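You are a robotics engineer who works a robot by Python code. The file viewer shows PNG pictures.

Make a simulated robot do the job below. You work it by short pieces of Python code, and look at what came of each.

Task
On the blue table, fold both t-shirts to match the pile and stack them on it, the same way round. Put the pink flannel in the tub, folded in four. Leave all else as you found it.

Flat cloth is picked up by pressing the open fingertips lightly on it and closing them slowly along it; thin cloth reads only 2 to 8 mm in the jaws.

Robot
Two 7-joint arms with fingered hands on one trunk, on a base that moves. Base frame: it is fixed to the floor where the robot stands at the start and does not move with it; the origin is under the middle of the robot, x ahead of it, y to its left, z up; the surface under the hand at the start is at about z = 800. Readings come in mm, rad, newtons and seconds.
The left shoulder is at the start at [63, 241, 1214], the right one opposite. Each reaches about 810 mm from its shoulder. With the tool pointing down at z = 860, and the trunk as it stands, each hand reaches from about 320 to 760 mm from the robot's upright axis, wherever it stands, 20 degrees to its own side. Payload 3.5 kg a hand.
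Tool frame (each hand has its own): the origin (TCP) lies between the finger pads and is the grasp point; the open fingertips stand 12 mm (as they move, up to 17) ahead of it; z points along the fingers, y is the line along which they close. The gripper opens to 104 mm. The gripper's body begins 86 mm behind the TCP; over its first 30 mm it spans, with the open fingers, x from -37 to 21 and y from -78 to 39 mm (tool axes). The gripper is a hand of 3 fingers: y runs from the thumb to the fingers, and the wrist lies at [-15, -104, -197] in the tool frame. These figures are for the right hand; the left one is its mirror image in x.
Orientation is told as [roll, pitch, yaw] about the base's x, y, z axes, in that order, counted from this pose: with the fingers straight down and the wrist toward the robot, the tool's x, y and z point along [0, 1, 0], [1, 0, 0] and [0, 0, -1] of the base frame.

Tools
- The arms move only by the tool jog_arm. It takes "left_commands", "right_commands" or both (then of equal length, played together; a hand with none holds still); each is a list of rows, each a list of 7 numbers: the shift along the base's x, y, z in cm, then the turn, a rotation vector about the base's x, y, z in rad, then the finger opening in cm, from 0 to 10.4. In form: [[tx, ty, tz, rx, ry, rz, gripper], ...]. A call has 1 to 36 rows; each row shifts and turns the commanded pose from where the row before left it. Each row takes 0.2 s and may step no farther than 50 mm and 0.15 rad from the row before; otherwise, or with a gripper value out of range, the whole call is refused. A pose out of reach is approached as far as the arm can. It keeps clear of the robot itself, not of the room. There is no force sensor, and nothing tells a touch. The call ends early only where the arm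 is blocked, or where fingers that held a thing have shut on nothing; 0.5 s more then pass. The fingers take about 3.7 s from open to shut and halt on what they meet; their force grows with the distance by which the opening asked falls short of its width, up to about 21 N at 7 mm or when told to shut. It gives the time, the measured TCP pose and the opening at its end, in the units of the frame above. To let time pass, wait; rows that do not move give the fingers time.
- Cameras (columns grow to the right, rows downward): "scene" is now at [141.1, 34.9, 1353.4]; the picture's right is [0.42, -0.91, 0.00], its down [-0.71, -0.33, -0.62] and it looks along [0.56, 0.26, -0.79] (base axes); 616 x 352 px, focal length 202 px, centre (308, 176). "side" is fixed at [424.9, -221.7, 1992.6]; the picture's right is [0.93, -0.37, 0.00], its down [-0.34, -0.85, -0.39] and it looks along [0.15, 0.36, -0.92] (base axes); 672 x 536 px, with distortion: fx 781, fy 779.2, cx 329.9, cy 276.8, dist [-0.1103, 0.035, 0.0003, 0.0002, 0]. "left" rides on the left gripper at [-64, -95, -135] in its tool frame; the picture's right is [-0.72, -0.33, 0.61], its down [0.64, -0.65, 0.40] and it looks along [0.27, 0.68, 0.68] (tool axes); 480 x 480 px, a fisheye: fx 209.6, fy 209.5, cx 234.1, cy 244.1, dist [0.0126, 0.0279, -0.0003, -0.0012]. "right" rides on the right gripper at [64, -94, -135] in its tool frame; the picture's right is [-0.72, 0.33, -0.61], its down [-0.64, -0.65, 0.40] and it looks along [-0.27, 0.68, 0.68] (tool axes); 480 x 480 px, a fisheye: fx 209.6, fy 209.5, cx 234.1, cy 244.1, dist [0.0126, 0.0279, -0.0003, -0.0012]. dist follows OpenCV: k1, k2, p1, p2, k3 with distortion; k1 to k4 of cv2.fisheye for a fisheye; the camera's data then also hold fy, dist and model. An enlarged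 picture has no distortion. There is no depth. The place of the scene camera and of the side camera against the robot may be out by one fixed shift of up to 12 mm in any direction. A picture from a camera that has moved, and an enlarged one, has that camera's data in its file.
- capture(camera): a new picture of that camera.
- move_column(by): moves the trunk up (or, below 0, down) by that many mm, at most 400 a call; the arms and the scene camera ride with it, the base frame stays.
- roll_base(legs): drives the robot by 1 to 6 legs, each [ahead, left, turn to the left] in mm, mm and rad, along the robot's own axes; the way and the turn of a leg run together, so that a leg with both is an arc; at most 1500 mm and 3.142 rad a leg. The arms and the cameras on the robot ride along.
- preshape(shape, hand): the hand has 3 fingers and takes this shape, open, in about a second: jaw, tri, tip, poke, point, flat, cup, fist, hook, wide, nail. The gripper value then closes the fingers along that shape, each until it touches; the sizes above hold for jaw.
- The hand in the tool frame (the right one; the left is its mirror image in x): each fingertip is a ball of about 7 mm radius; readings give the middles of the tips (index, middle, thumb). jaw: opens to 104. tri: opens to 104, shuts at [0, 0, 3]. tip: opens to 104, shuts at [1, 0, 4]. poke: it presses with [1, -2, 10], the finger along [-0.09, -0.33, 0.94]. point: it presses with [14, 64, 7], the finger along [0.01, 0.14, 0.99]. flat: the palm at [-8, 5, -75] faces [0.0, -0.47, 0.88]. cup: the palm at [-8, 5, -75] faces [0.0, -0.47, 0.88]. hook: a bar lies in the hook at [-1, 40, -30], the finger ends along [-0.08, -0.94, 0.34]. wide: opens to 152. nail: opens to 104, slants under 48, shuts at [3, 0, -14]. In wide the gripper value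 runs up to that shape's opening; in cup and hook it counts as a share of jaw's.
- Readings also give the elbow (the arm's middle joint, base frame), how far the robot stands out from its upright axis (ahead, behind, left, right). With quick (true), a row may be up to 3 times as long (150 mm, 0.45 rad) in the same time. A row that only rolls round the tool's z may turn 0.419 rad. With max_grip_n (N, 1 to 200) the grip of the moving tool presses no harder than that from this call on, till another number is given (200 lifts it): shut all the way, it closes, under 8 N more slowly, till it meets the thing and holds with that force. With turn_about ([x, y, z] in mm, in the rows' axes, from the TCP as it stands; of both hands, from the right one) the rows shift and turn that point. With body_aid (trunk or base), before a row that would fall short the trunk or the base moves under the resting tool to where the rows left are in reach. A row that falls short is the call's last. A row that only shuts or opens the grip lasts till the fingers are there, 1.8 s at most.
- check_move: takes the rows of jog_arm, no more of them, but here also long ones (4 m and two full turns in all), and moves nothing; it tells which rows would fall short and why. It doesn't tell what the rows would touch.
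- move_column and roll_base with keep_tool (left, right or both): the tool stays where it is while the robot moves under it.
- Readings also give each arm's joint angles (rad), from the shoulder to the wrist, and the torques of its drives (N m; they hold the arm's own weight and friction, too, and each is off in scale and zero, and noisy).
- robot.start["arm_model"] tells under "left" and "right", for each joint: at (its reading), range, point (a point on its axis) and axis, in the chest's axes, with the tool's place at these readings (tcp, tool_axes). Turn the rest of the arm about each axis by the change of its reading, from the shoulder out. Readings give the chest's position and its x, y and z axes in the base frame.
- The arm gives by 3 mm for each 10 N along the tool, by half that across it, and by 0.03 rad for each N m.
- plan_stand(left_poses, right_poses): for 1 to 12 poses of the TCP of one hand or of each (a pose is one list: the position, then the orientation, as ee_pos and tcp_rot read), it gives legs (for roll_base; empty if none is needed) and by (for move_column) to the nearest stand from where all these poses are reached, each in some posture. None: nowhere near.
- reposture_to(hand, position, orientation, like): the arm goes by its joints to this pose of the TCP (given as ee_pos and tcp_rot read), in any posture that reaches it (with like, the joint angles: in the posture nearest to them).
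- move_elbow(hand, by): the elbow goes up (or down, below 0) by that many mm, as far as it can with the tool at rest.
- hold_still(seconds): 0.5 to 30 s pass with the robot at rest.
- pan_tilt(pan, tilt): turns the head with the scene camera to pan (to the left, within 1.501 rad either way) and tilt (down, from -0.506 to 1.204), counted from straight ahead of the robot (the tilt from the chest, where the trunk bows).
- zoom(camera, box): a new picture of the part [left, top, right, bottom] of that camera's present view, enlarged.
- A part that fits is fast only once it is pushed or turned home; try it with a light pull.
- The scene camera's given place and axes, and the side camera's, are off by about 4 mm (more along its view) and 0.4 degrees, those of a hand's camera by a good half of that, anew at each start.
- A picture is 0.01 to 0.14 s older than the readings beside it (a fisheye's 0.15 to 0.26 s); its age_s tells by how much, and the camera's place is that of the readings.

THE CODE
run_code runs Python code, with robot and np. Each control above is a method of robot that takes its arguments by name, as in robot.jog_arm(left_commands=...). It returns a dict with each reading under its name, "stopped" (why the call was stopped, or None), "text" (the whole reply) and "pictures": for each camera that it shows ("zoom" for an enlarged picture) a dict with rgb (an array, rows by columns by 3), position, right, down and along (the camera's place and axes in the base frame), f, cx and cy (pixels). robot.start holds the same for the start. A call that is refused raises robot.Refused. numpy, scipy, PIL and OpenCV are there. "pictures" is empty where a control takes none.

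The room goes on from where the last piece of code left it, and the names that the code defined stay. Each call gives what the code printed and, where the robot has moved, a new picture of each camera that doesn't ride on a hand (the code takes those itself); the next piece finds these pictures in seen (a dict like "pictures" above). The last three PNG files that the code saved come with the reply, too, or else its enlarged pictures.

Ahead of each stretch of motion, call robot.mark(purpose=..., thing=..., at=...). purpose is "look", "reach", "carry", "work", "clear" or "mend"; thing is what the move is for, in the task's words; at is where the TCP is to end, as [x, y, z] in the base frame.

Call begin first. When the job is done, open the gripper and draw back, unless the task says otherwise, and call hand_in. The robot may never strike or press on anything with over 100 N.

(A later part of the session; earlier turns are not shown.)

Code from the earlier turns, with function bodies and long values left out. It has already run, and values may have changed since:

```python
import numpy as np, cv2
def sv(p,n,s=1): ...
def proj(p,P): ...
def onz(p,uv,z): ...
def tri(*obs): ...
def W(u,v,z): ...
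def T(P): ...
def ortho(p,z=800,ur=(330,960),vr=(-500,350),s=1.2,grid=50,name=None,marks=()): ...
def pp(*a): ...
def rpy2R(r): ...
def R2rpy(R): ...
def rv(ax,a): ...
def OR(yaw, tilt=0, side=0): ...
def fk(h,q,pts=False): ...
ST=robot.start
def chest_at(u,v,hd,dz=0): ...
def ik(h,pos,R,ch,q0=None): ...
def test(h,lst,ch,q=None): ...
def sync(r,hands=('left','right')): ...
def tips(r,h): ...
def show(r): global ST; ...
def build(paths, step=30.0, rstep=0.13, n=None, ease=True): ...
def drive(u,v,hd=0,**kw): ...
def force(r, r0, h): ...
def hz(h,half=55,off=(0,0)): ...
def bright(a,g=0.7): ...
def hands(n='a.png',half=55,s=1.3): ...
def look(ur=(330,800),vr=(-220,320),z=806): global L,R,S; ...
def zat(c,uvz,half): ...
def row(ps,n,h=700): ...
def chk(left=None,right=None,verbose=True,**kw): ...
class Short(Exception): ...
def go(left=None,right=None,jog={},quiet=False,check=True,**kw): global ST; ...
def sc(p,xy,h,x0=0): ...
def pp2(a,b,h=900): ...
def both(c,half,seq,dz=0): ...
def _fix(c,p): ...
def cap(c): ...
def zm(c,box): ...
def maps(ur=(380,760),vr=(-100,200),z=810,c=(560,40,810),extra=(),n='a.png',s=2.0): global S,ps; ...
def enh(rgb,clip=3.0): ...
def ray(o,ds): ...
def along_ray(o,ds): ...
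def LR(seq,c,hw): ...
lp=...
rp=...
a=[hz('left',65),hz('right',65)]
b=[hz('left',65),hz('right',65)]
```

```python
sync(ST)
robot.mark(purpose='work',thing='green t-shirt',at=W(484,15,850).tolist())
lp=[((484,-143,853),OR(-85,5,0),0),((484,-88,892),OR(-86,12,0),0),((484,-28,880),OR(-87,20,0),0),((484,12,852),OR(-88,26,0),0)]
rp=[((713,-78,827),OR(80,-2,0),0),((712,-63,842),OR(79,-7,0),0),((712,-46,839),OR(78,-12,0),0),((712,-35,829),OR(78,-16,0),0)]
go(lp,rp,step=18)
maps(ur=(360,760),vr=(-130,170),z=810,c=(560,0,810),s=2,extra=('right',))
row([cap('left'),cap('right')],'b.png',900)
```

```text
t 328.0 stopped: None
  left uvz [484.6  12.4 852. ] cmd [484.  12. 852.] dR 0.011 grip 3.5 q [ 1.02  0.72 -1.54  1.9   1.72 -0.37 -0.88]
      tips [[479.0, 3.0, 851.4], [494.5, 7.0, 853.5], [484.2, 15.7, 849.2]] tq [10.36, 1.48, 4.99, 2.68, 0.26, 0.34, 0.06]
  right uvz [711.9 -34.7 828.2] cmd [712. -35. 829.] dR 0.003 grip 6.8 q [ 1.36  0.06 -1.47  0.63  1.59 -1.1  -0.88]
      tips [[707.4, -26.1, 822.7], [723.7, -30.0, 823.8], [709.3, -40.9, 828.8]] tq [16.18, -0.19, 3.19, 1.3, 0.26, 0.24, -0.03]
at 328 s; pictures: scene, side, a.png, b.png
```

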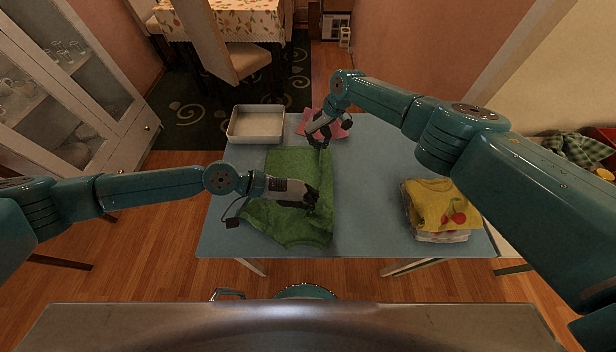

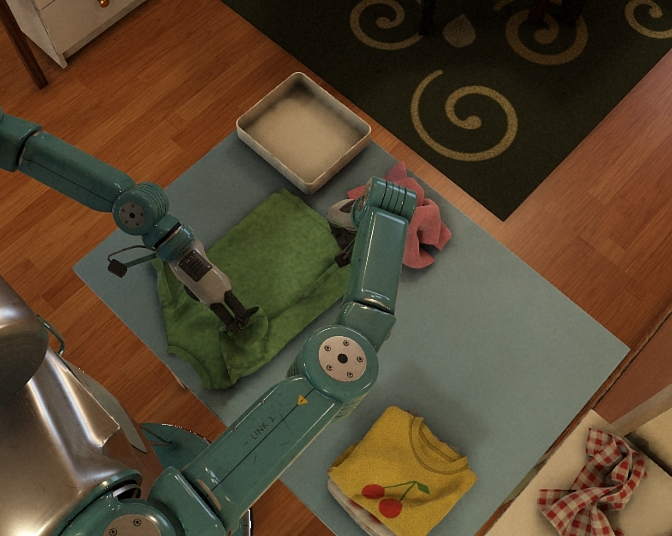

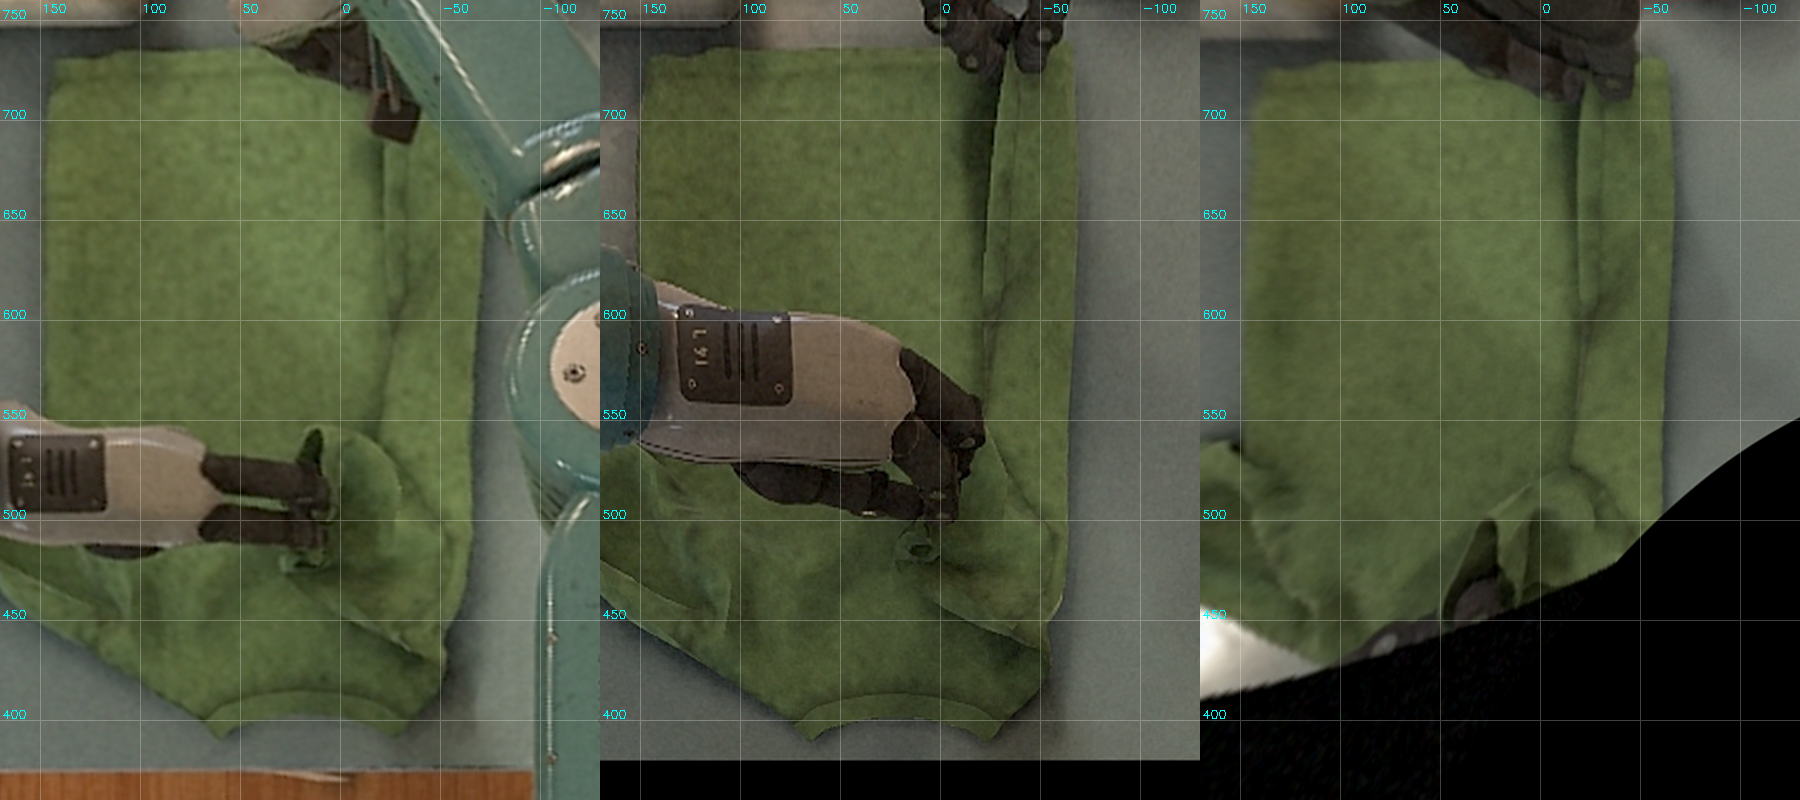

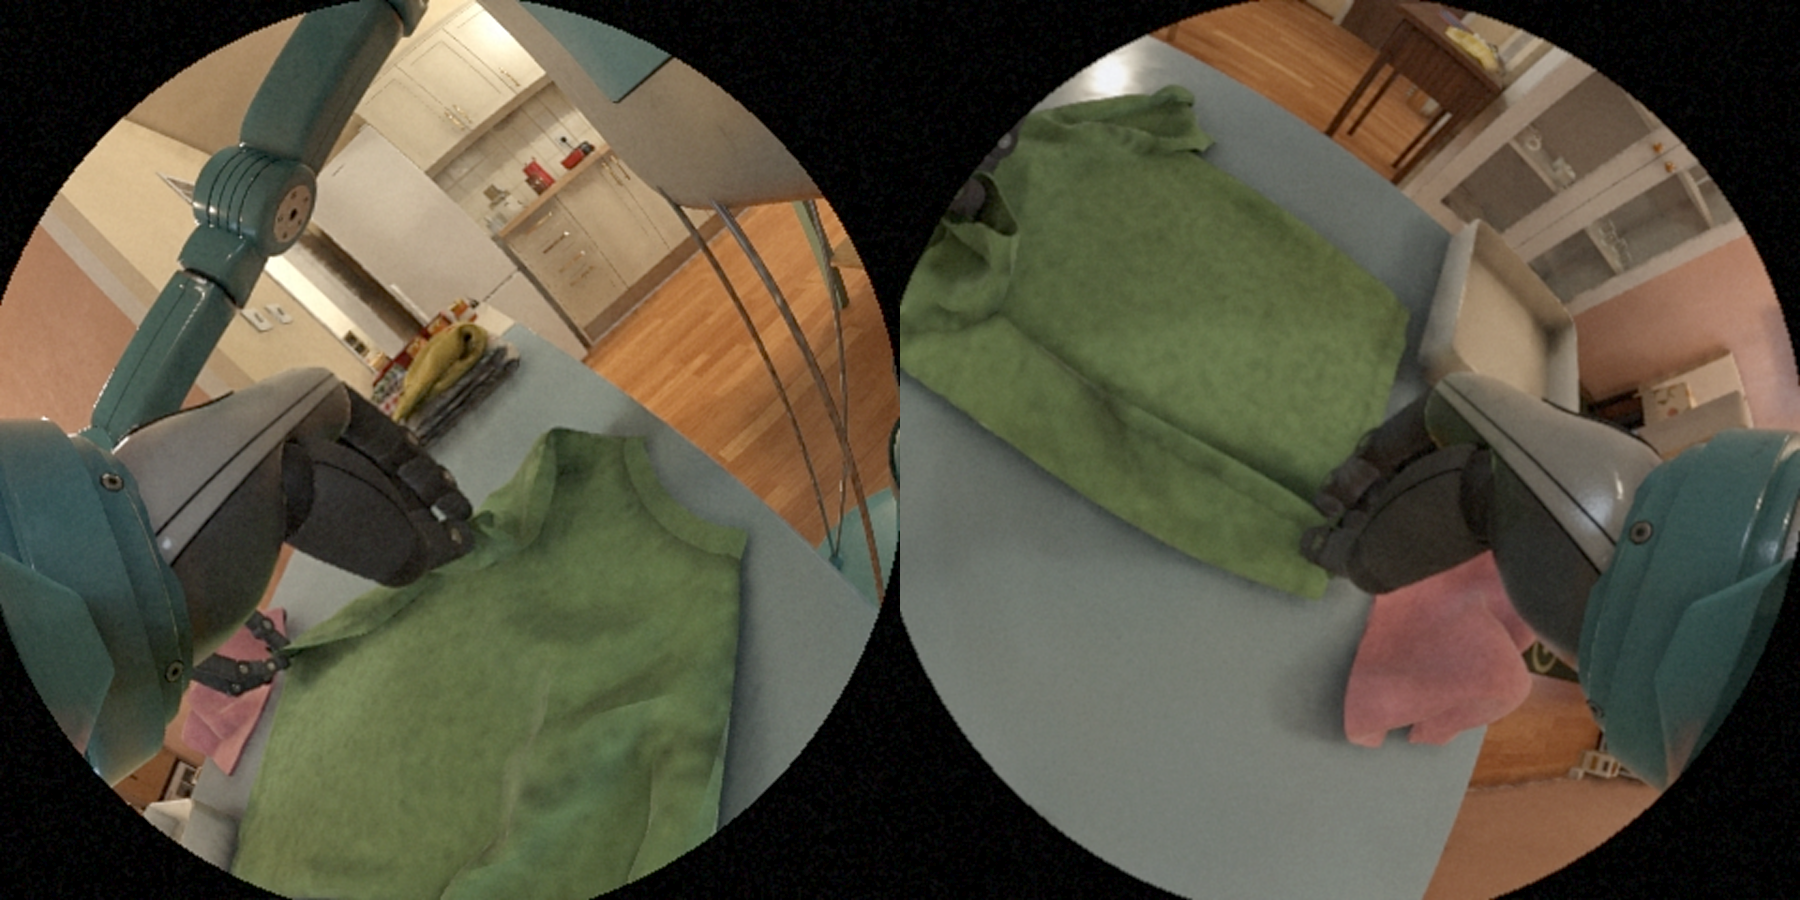

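```python
lp=[((479,31,840),OR(-88,28,0),0),((475,43,826),OR(-88,30,0),0)]
rp=[((712,-22,826),OR(78,-18,0),0),((712,-11,821),OR(78,-20,0),0)]
go(lp,rp,step=10)
maps(ur=(360,760),vr=(-130,170),z=810,c=(560,0,810),s=2,extra=('right',))
hands('b.png',70,1.0)
```

```text
t 329.9 stopped: None
  left uvz [474.6  43.3 825.4] cmd [475.  43. 826.] dR 0.005 grip 3.5 q [ 0.78  0.78 -1.34  1.84  2.   -0.47 -1.32]
      tips [[468.9, 34.0, 825.5], [484.5, 38.0, 827.2], [474.2, 46.4, 822.3]] tq [9.46, 2.54, 4.03, 3.12, 0.4, 0.16, 0.07]
  right uvz [709.7 -10.7 819.7] cmd [712. -11. 821.] dR 0.004 grip 6.8 q [ 1.37 -0.17 -1.49  0.28  1.62 -1.13 -0.99]
      tips [[705.1, -2.5, 813.8], [721.4, -6.3, 814.8], [707.1, -16.8, 820.8]] tq [15.1, -0.44, 1.8, 1.04, 0.23, 0.2, -0.04]
at 330 s; pictures: scene, side, a.png, b.png
```

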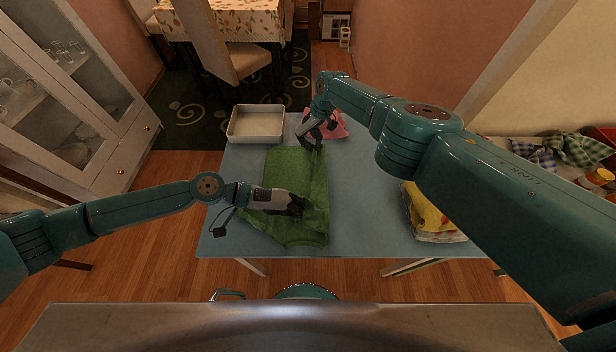

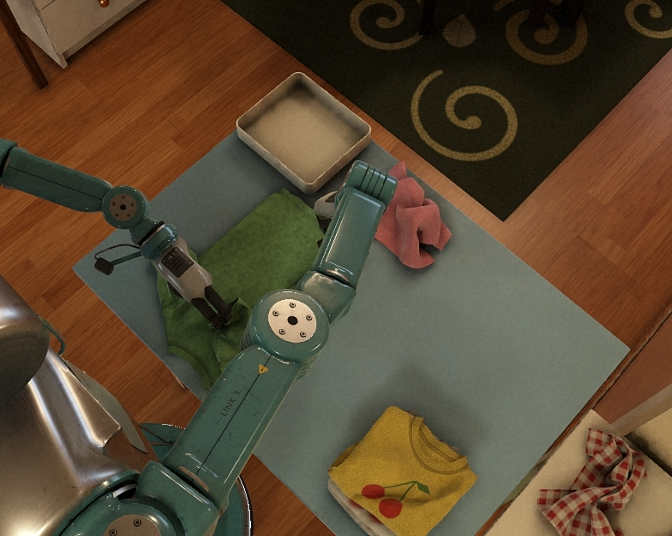

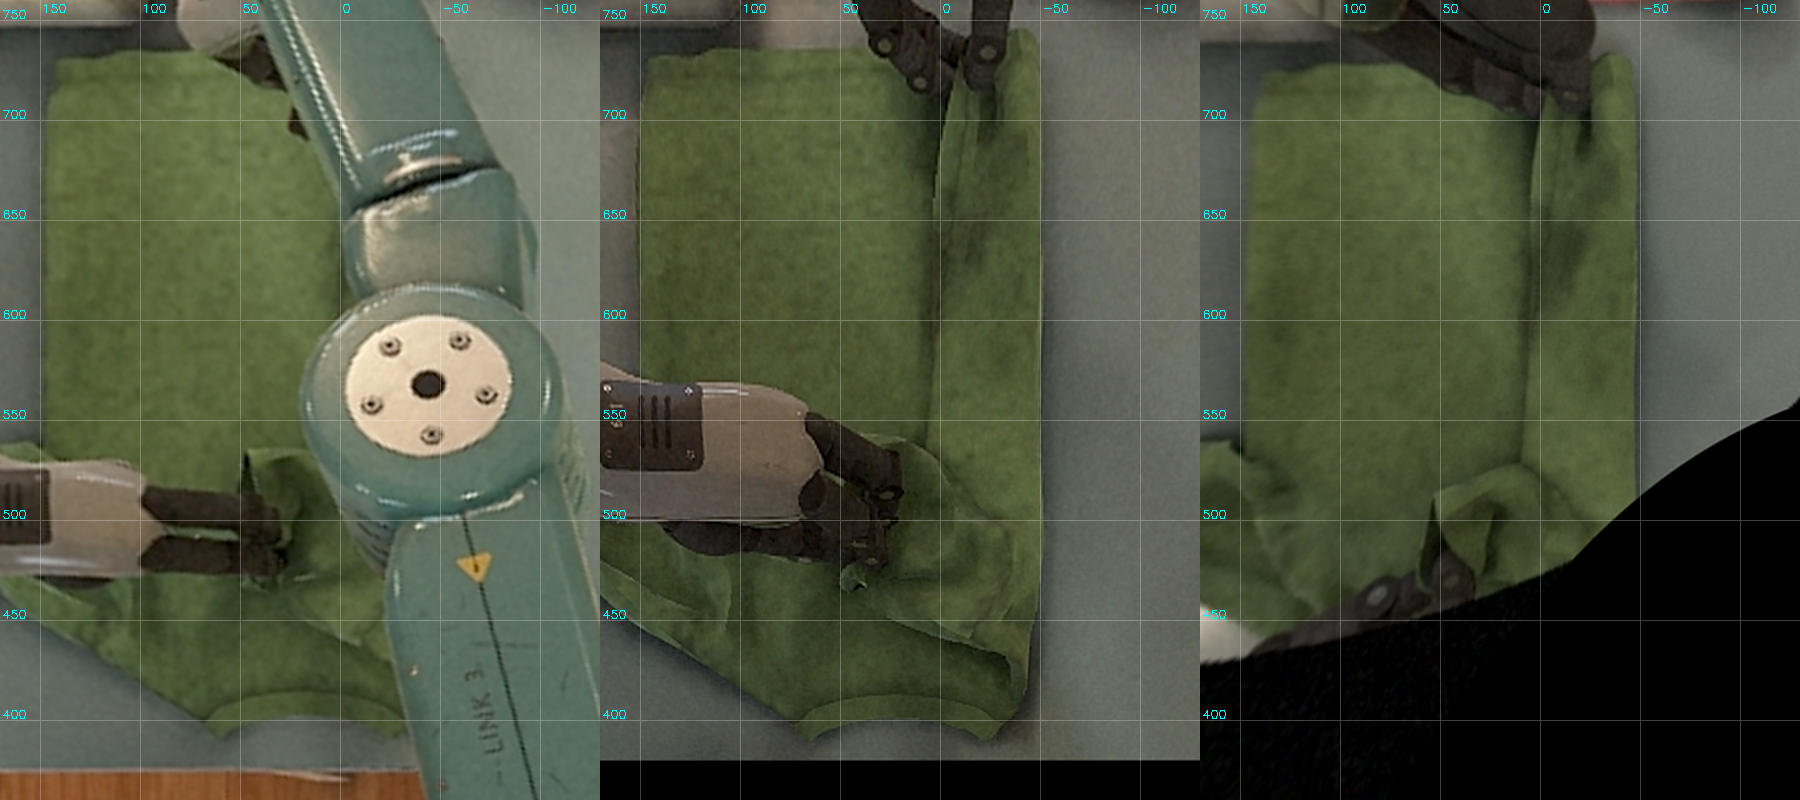

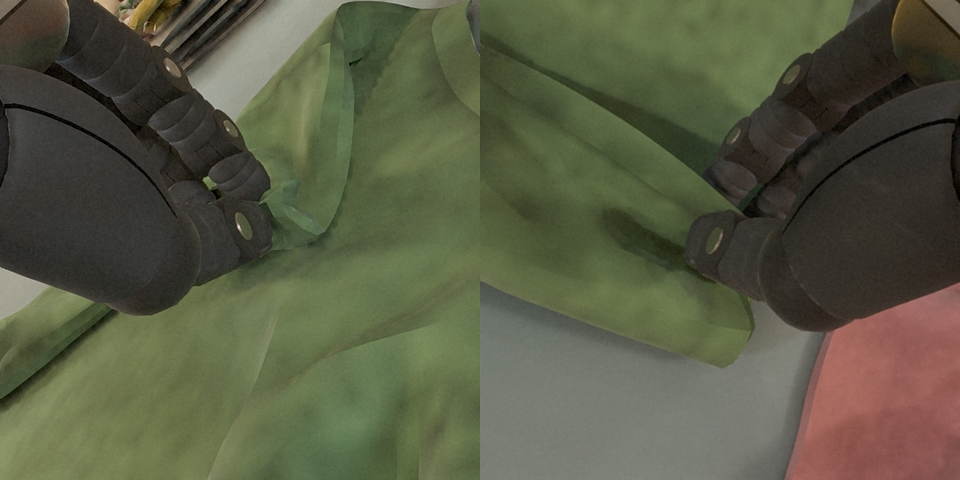

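```python
robot.mark(purpose='clear',thing='green t-shirt',at=W(478,75,870).tolist())
go([((475,50,828),OR(-88,20,0),22)],[((709,-8,824),OR(78,-13,0),22)],n=5,ease=False,quiet=True)
go([((477,68,827),OR(-88,10,0),24),((482,80,850),OR(-88,6,0),28),((510,120,890),OR(-86,3,0),32)],[((707,6,826),OR(78,-8,0),24),((700,12,855),OR(78,-4,0),28),((660,0,895),OR(80,0,0),32)],step=16)
maps(ur=(360,760),vr=(-90,240),z=808,c=(560,60,810),s=2.2)
row([cap('left'),cap('right')],'b.png',900)
```

```text
t 333.7 stopped: None
  left uvz [510.  120.2 889.8] cmd [510. 120. 890.] dR 0.006 grip 31.7 q [ 1.36  0.89 -1.63  2.04  1.53 -0.73 -0.47]
      tips [[505.7, 96.9, 888.4], [522.3, 97.1, 886.9], [508.8, 142.6, 885.2]] tq [11.61, 1.25, 5.68, 1.39, 0.19, 0.38, 0.09]
  right uvz [6.591e+02 8.000e-01 8.938e+02] cmd [660.   0. 895.] dR 0.004 grip 30.4 q [ 1.36  0.39 -1.43  1.31  1.62 -0.94 -0.62]
      tips [[656.2, 25.1, 889.3], [673.5, 21.1, 889.4], [654.8, -21.8, 890.3]] tq [14.91, -0.08, 5.58, 1.23, 0.44, 0.38, -0.05]
at 334 s; pictures: scene, side, a.png, b.png
```

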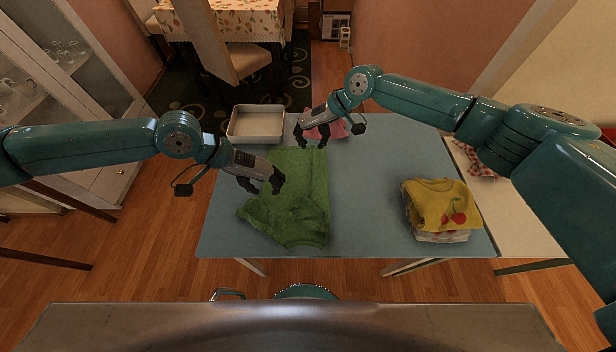

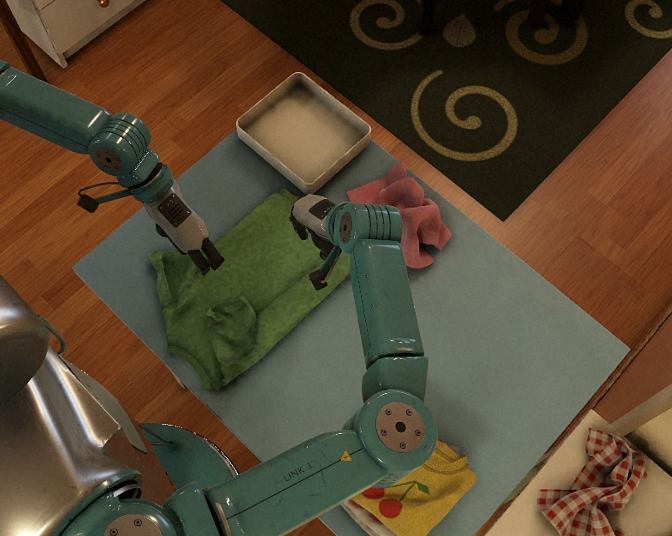

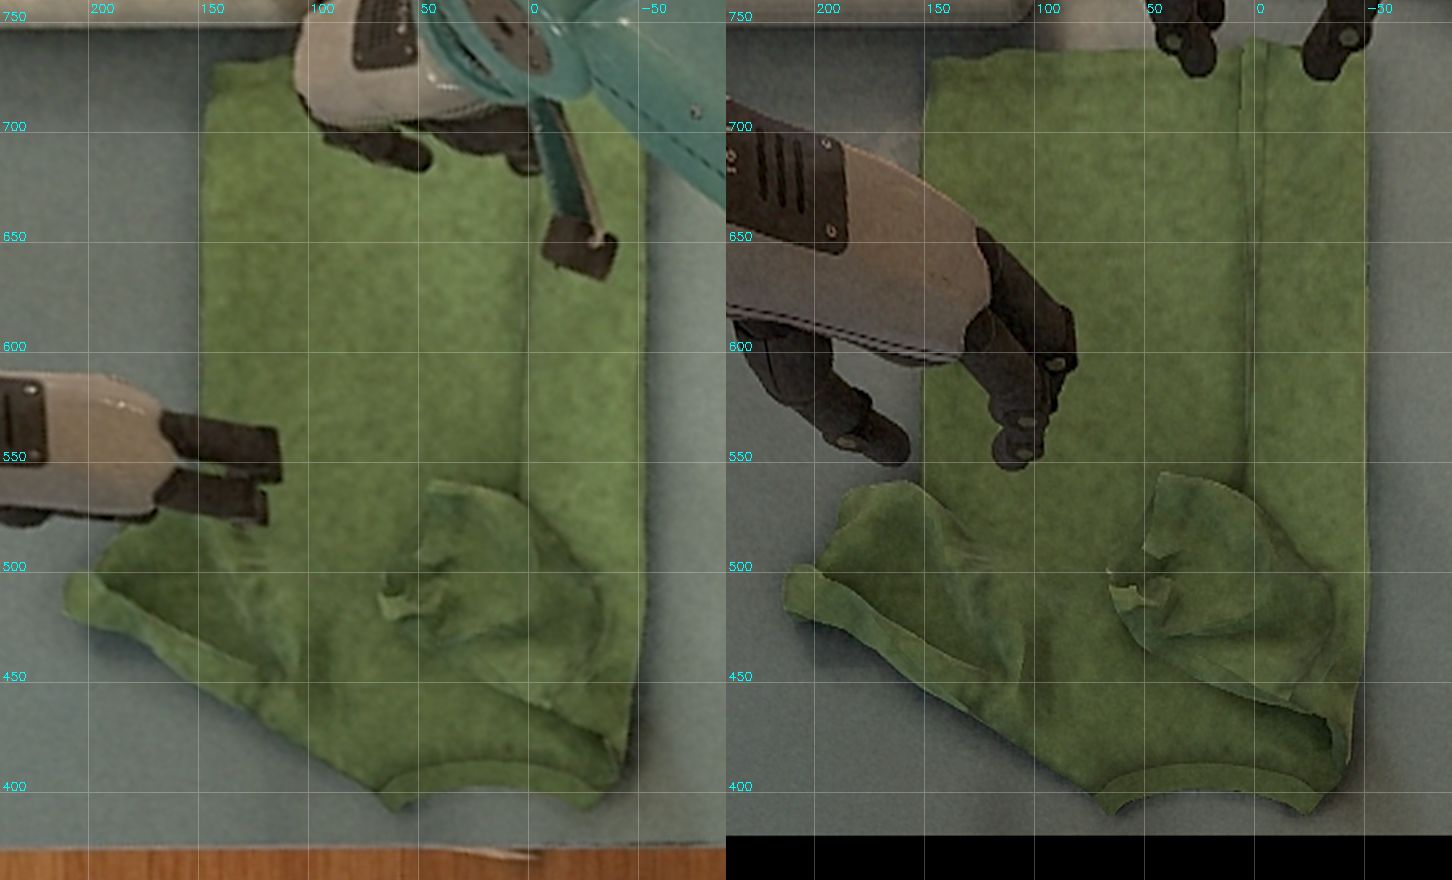

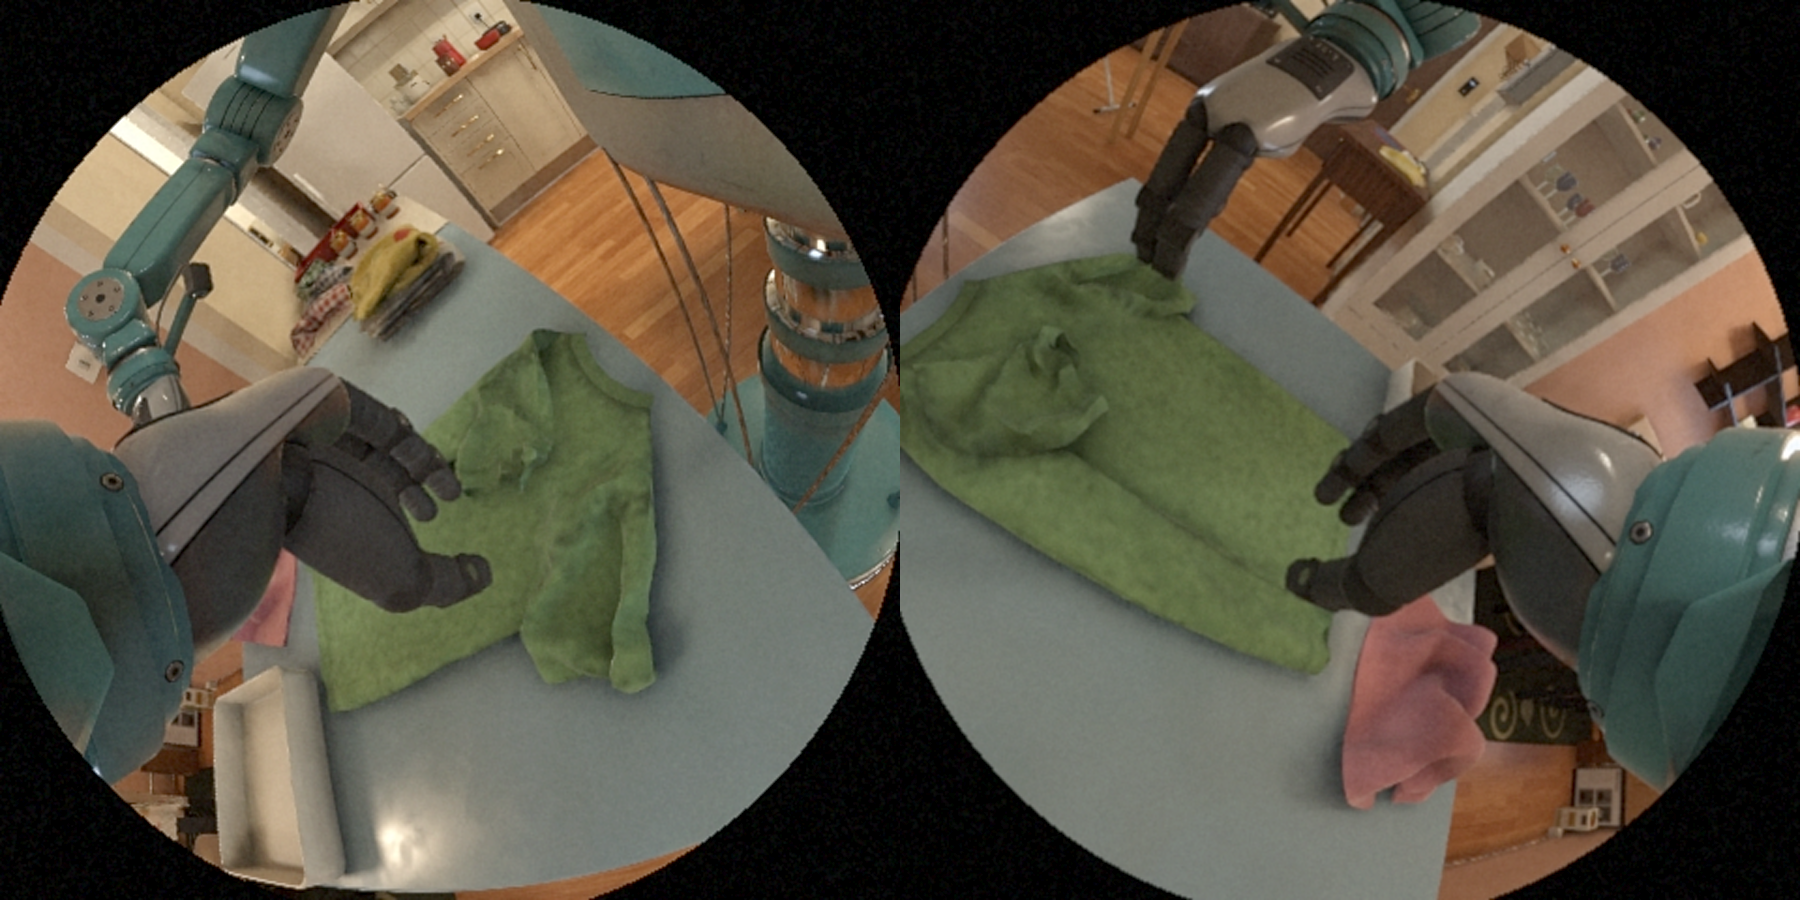

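```python
robot.mark(purpose='reach',thing='green t-shirt',at=W(707,137,845).tolist())
lp=[((600,190,905),OR(-83,2,0),32),((695,155,890),OR(-80,2,0),32),((707,137,845),OR(-80,2,0),32)]
rp=[((555,5,902),OR(80,0,0),34),((497,110,890),OR(80,0,0),34),((500,199,848),OR(80,-1,0),34)]
go(lp,rp,step=28)
sv(np.hstack([ortho(cap('left'),z=805,ur=(600,780),vr=(40,210),s=4,grid=25),ortho(cap('right'),z=808,ur=(400,580),vr=(90,260),s=4,grid=25)]),'a.png')
hands('b.png',70,1.0)
```

```text
t 336.9 stopped: None
  left uvz [707.4 136.9 844.7] cmd [707. 137. 845.] dR 0.005 grip 31.7 q [ 1.32  0.43 -1.47  0.95  1.95 -0.95 -1.13]
      tips [[705.6, 113.4, 842.7], [722.0, 115.3, 841.1], [703.8, 159.2, 840.7]] tq [15.83, 1.1, 4.84, 0.96, 0.45, 0.2, 0.1]
  right uvz [499.7 199.8 846.5] cmd [500. 199. 848.] dR 0.005 grip 33.0 q [ 1.24 -0.04 -1.62  1.45  1.03 -0.87  0.16]
      tips [[498.1, 225.0, 842.5], [514.6, 221.5, 842.5], [496.0, 175.4, 844.3]] tq [11.17, -2.08, 5.33, 2.66, -0.04, 0.7, -0.01]
at 337 s; pictures: scene, side, a.png, b.png
```

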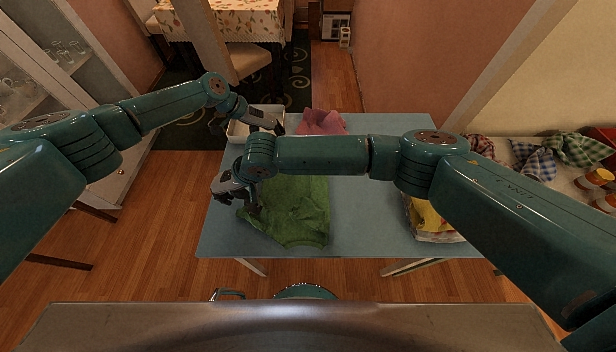

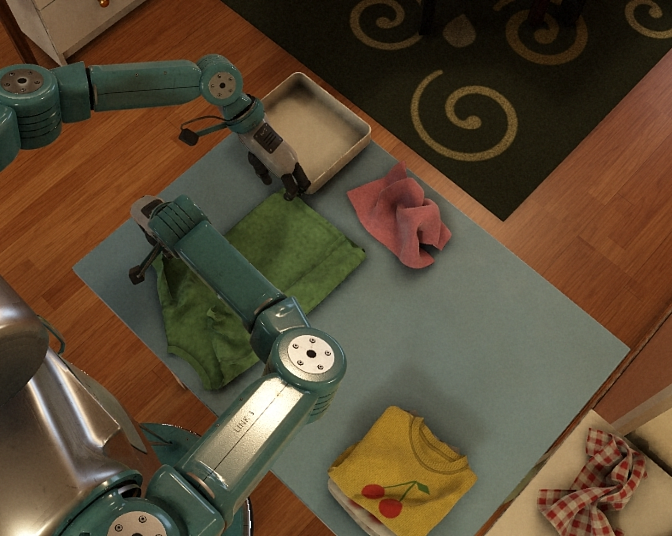

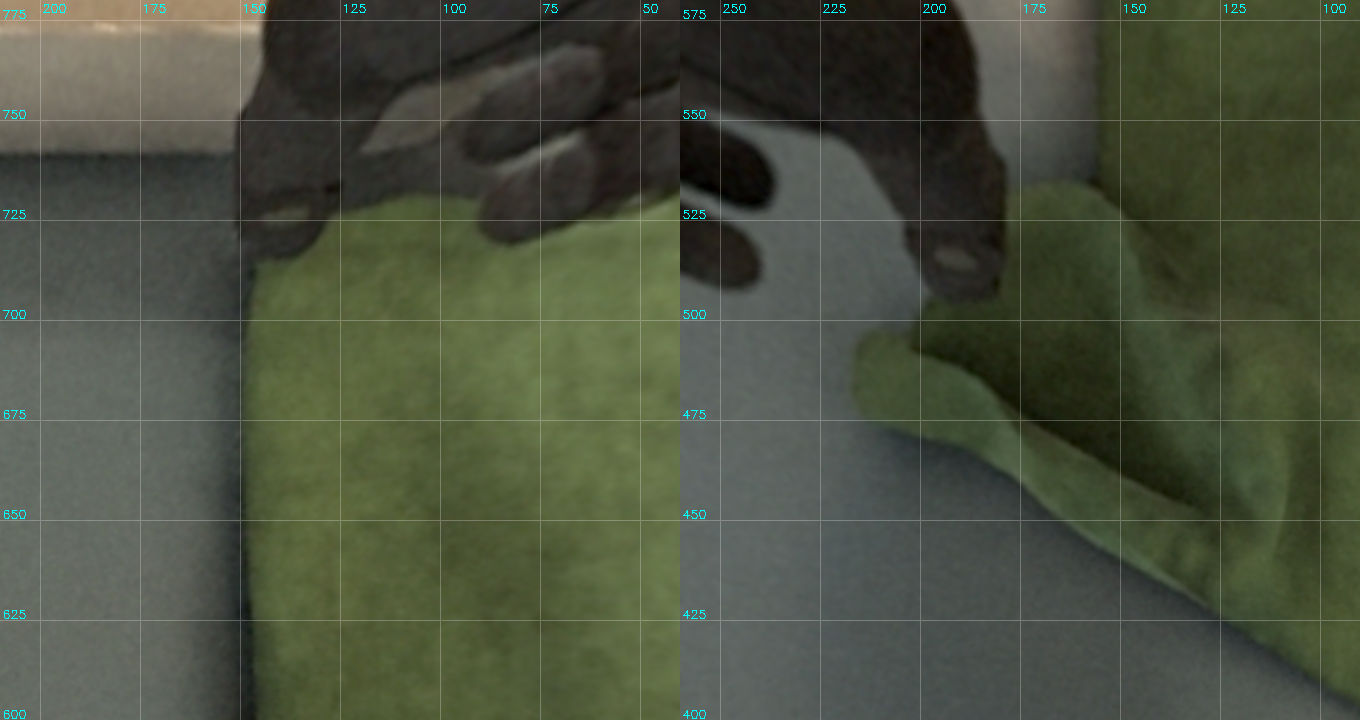

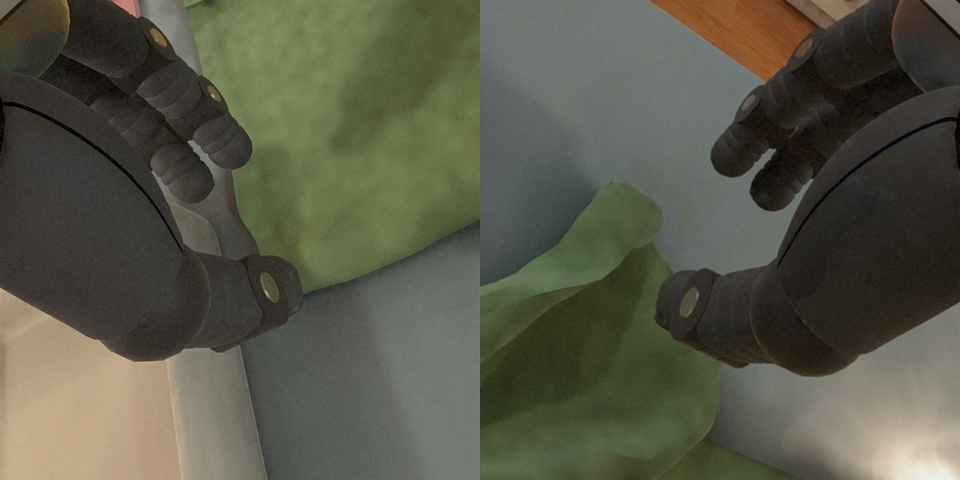

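```python
go([((703,137,824),None,32),((703,137,811.5),None,32)],[((498,193,824),None,34),((498,193,811.5),None,34)],step=12)
a=[hz('left',65),hz('right',65)]
go([((705,125,811),None,0)],[((496,179,811),OR(80,0,0),0)],n=8,ease=False,jog=dict(max_grip_n=11))
b=[hz('left',65),hz('right',65)]
sv(bright(np.vstack([np.hstack([p['rgb'] for p in a]),np.hstack([p['rgb'] for p in b])])),'a.png',1.0)
```

```text
t 338.2 stopped: None
  left uvz [703.2 136.8 812.7] cmd [703.  137.  811.5] dR 0.005 grip 31.9 q [ 1.26  0.39 -1.45  0.87  1.94 -0.93 -1.21]
      tips [[701.4, 113.2, 810.7], [717.8, 115.1, 809.2], [699.6, 159.1, 808.7]] tq [13.9, -0.08, 3.82, 0.42, 0.36, -0.03, -0.03]
  right uvz [497.3 193.9 812.9] cmd [498.  193.  811.5] dR 0.005 grip 33.4 q [ 1.18 -0.03 -1.65  1.4   0.99 -0.81  0.13]
      tips [[495.7, 219.1, 809.0], [512.2, 215.6, 809.0], [493.6, 169.5, 810.6]] tq [9.2, -2.4, 3.19, 1.34, 0.09, 0.25, -0.1]
t 340.3 stopped: None
  left uvz [704.1 125.1 811. ] cmd [705. 125. 811.] dR 0.004 grip 12.1 q [ 1.26  0.36 -1.45  0.86  1.93 -0.92 -1.19]
      tips [[700.8, 114.8, 809.8], [716.3, 117.8, 809.4], [702.4, 130.0, 810.8]] tq [14.56, 0.23, 3.47, 0.91, 0.3, 0.13, -0.01]
  right uvz [495.8 180.3 811.4] cmd [496. 179. 811.] dR 0.006 grip 12.3 q [ 1.16  0.02 -1.65  1.47  0.97 -0.8   0.14]
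      tips [[491.5, 190.9, 808.1], [508.3, 188.6, 809.6], [493.4, 174.4, 811.2]] tq [9.76, -1.1, 3.73, 2.06, -0.04, 0.2, -0.1]
at 340 s; pictures: scene, side, a.png
```

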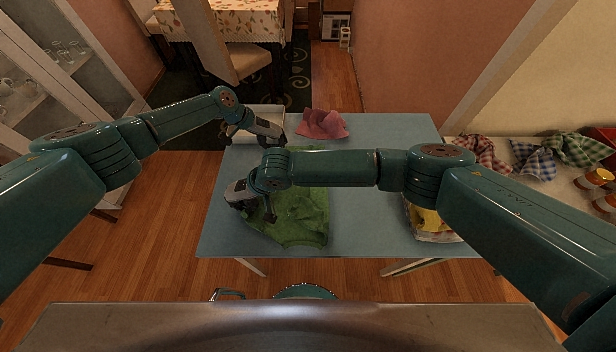

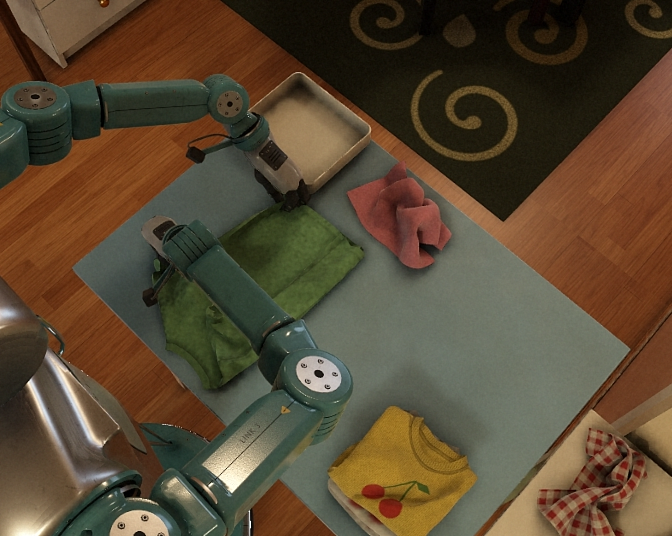

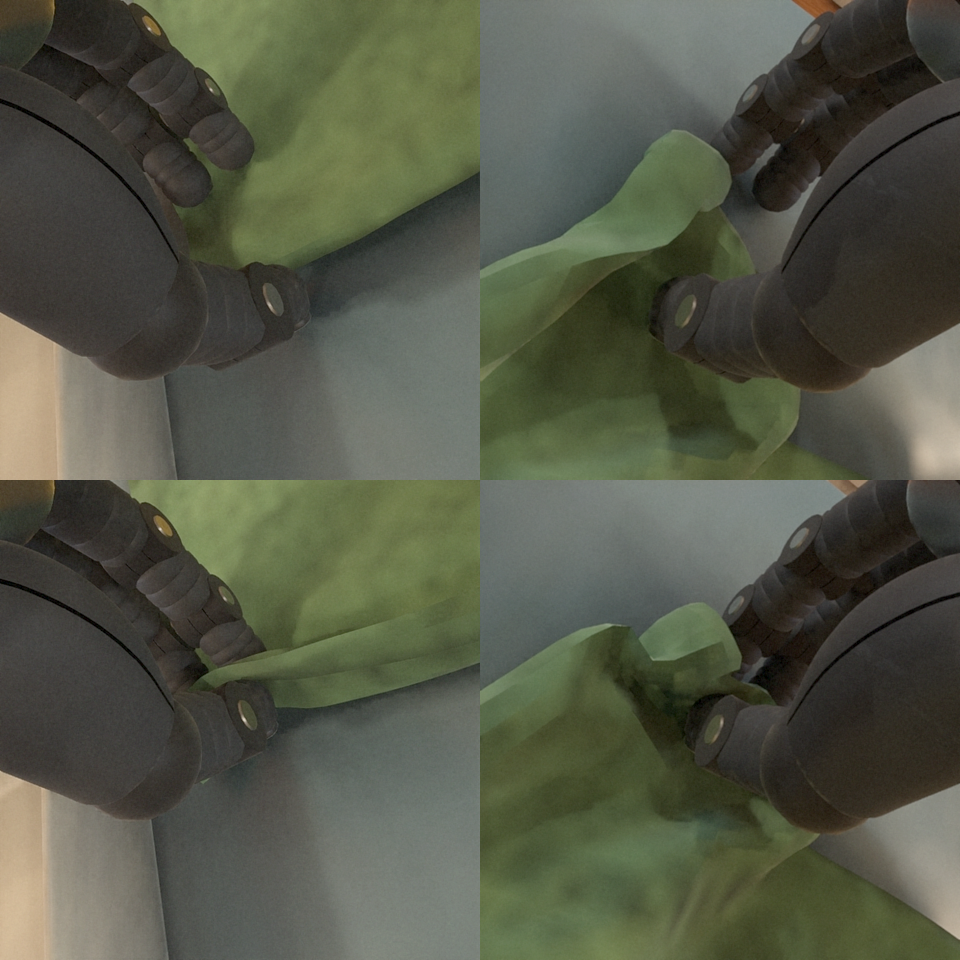

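```python
robot.mark(purpose='work',thing='green t-shirt',at=W(492,45,850).tolist())
lp=[((705,121,827),OR(-80,-2,0),0),((705,106,842),OR(-79,-7,0),0),((705,88,839),OR(-78,-12,0),0),((705,74,827),OR(-78,-17,0),0)]
rp=[((496,170,850),OR(82,5,0),0),((495,128,885),OR(85,12,0),0),((493,80,877),OR(87,20,0),0),((490,48,852),OR(88,26,0),0)]
go(lp,rp,step=18)
maps(ur=(360,760),vr=(-110,190),z=810,c=(560,40,810),s=2,extra=('left',))
row([cap('left'),cap('right')],'b.png',900)
```

```text
t 343.2 stopped: None
  left uvz [704.1  74.8 825.4] cmd [705.  74. 827.] dR 0.005 grip 5.9 q [ 1.42  0.07 -1.68  0.69  1.75 -1.03 -0.83]
      tips [[700.3, 66.0, 819.6], [715.5, 70.8, 821.9], [702.5, 80.1, 825.6]] tq [17.44, -1.02, 3.61, -0.14, 0.21, 0.25, 0.01]
  right uvz [490.1  47.7 850.7] cmd [490.  48. 852.] dR 0.005 grip 6.6 q [ 1.04  0.66 -1.56  1.86  1.71 -0.36 -0.85]
      tips [[484.7, 57.3, 852.4], [500.8, 56.0, 852.1], [490.5, 42.2, 846.1]] tq [9.72, 1.74, 4.97, 3.29, 0.38, 0.47, -0.07]
at 343 s; pictures: scene, side, a.png, b.png
```

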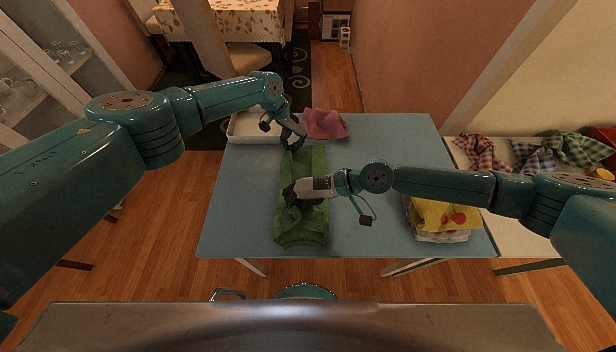

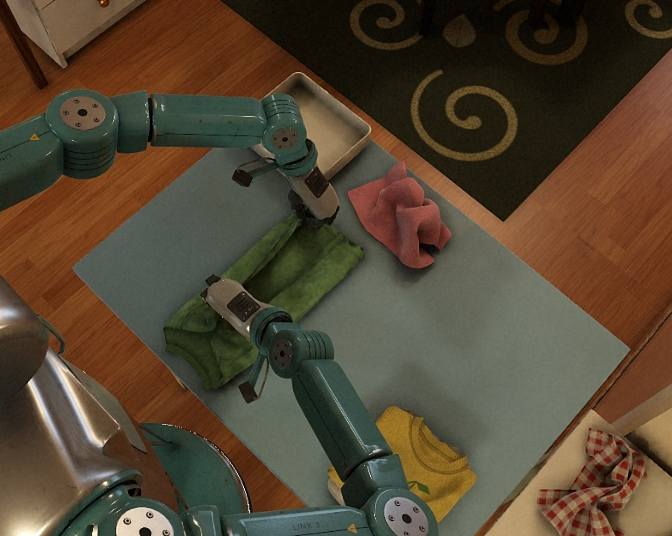

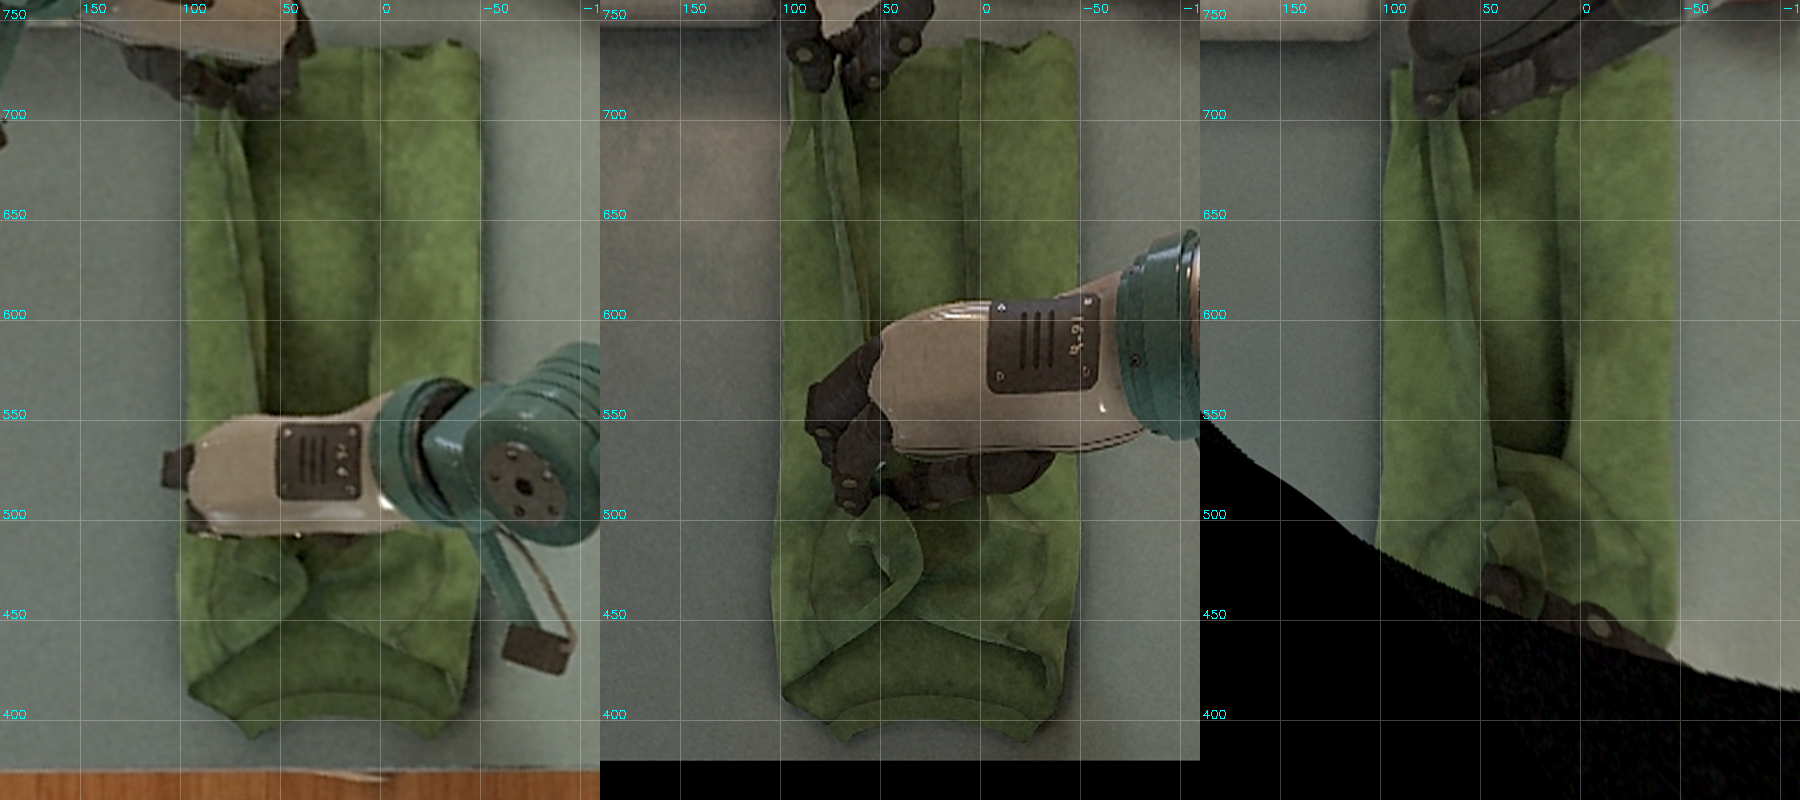

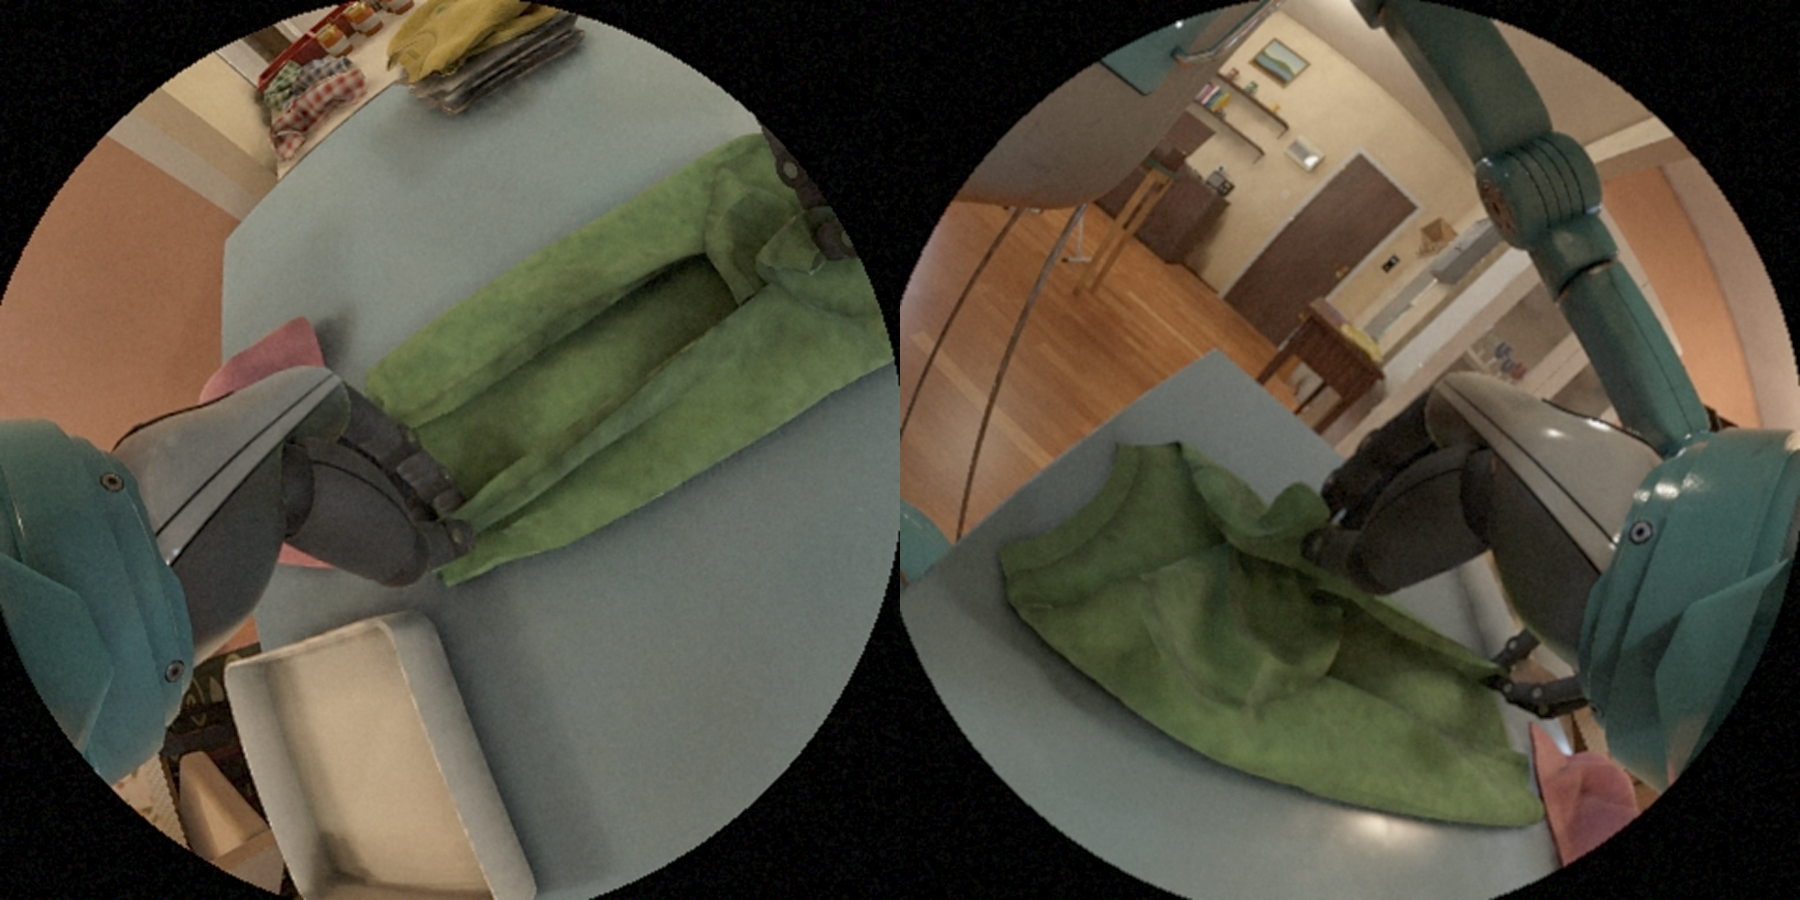

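```python
go([((705,68,822),OR(-78,-19,0),0)],[((489,28,833),OR(88,29,0),0)],n=4,ease=True,quiet=True)
robot.mark(purpose='clear',thing='green t-shirt',at=W(487,-10,880).tolist())
go([((704,65,824),OR(-78,-13,0),22)],[((489,21,835),OR(88,20,0),22)],n=5,ease=False,quiet=True)
go([((703,51,826),OR(-78,-8,0),24),((697,47,855),OR(-78,-4,0),28),((640,80,900),OR(-68,0,-4),32)],[((488,2,834),OR(88,10,0),24),((486,-10,857),OR(86,6,0),28),((470,-40,900),OR(70,3,4),32)],step=16)
maps(ur=(360,760),vr=(-110,190),z=810,c=(560,40,810),s=2,extra=('left',))
row([cap('left'),cap('right')],'b.png',900)
```

```text
t 348.7 stopped: None
  left uvz [639.9  80.6 899.2] cmd [640.  80. 900.] dR 0.004 grip 32.1 q [ 1.52  0.56 -1.7   1.53  1.68 -0.73 -0.31]
      tips [[642.6, 57.2, 896.0], [658.1, 62.8, 894.6], [631.3, 101.9, 896.2]] tq [14.14, 0.58, 6.24, 0.06, 0.37, 0.37, -0.02]
  right uvz [470.1 -40.1 898.3] cmd [470. -40. 900.] dR 0.007 grip 31.5 q [ 1.29  0.86 -1.61  2.26  1.04 -0.78  0.27]
      tips [[472.0, -16.1, 896.1], [487.9, -21.2, 895.1], [461.7, -62.7, 893.6]] tq [9.88, 1.23, 4.74, 2.08, 0.1, 0.63, -0.06]
at 349 s; pictures: scene, side, a.png, b.png
```

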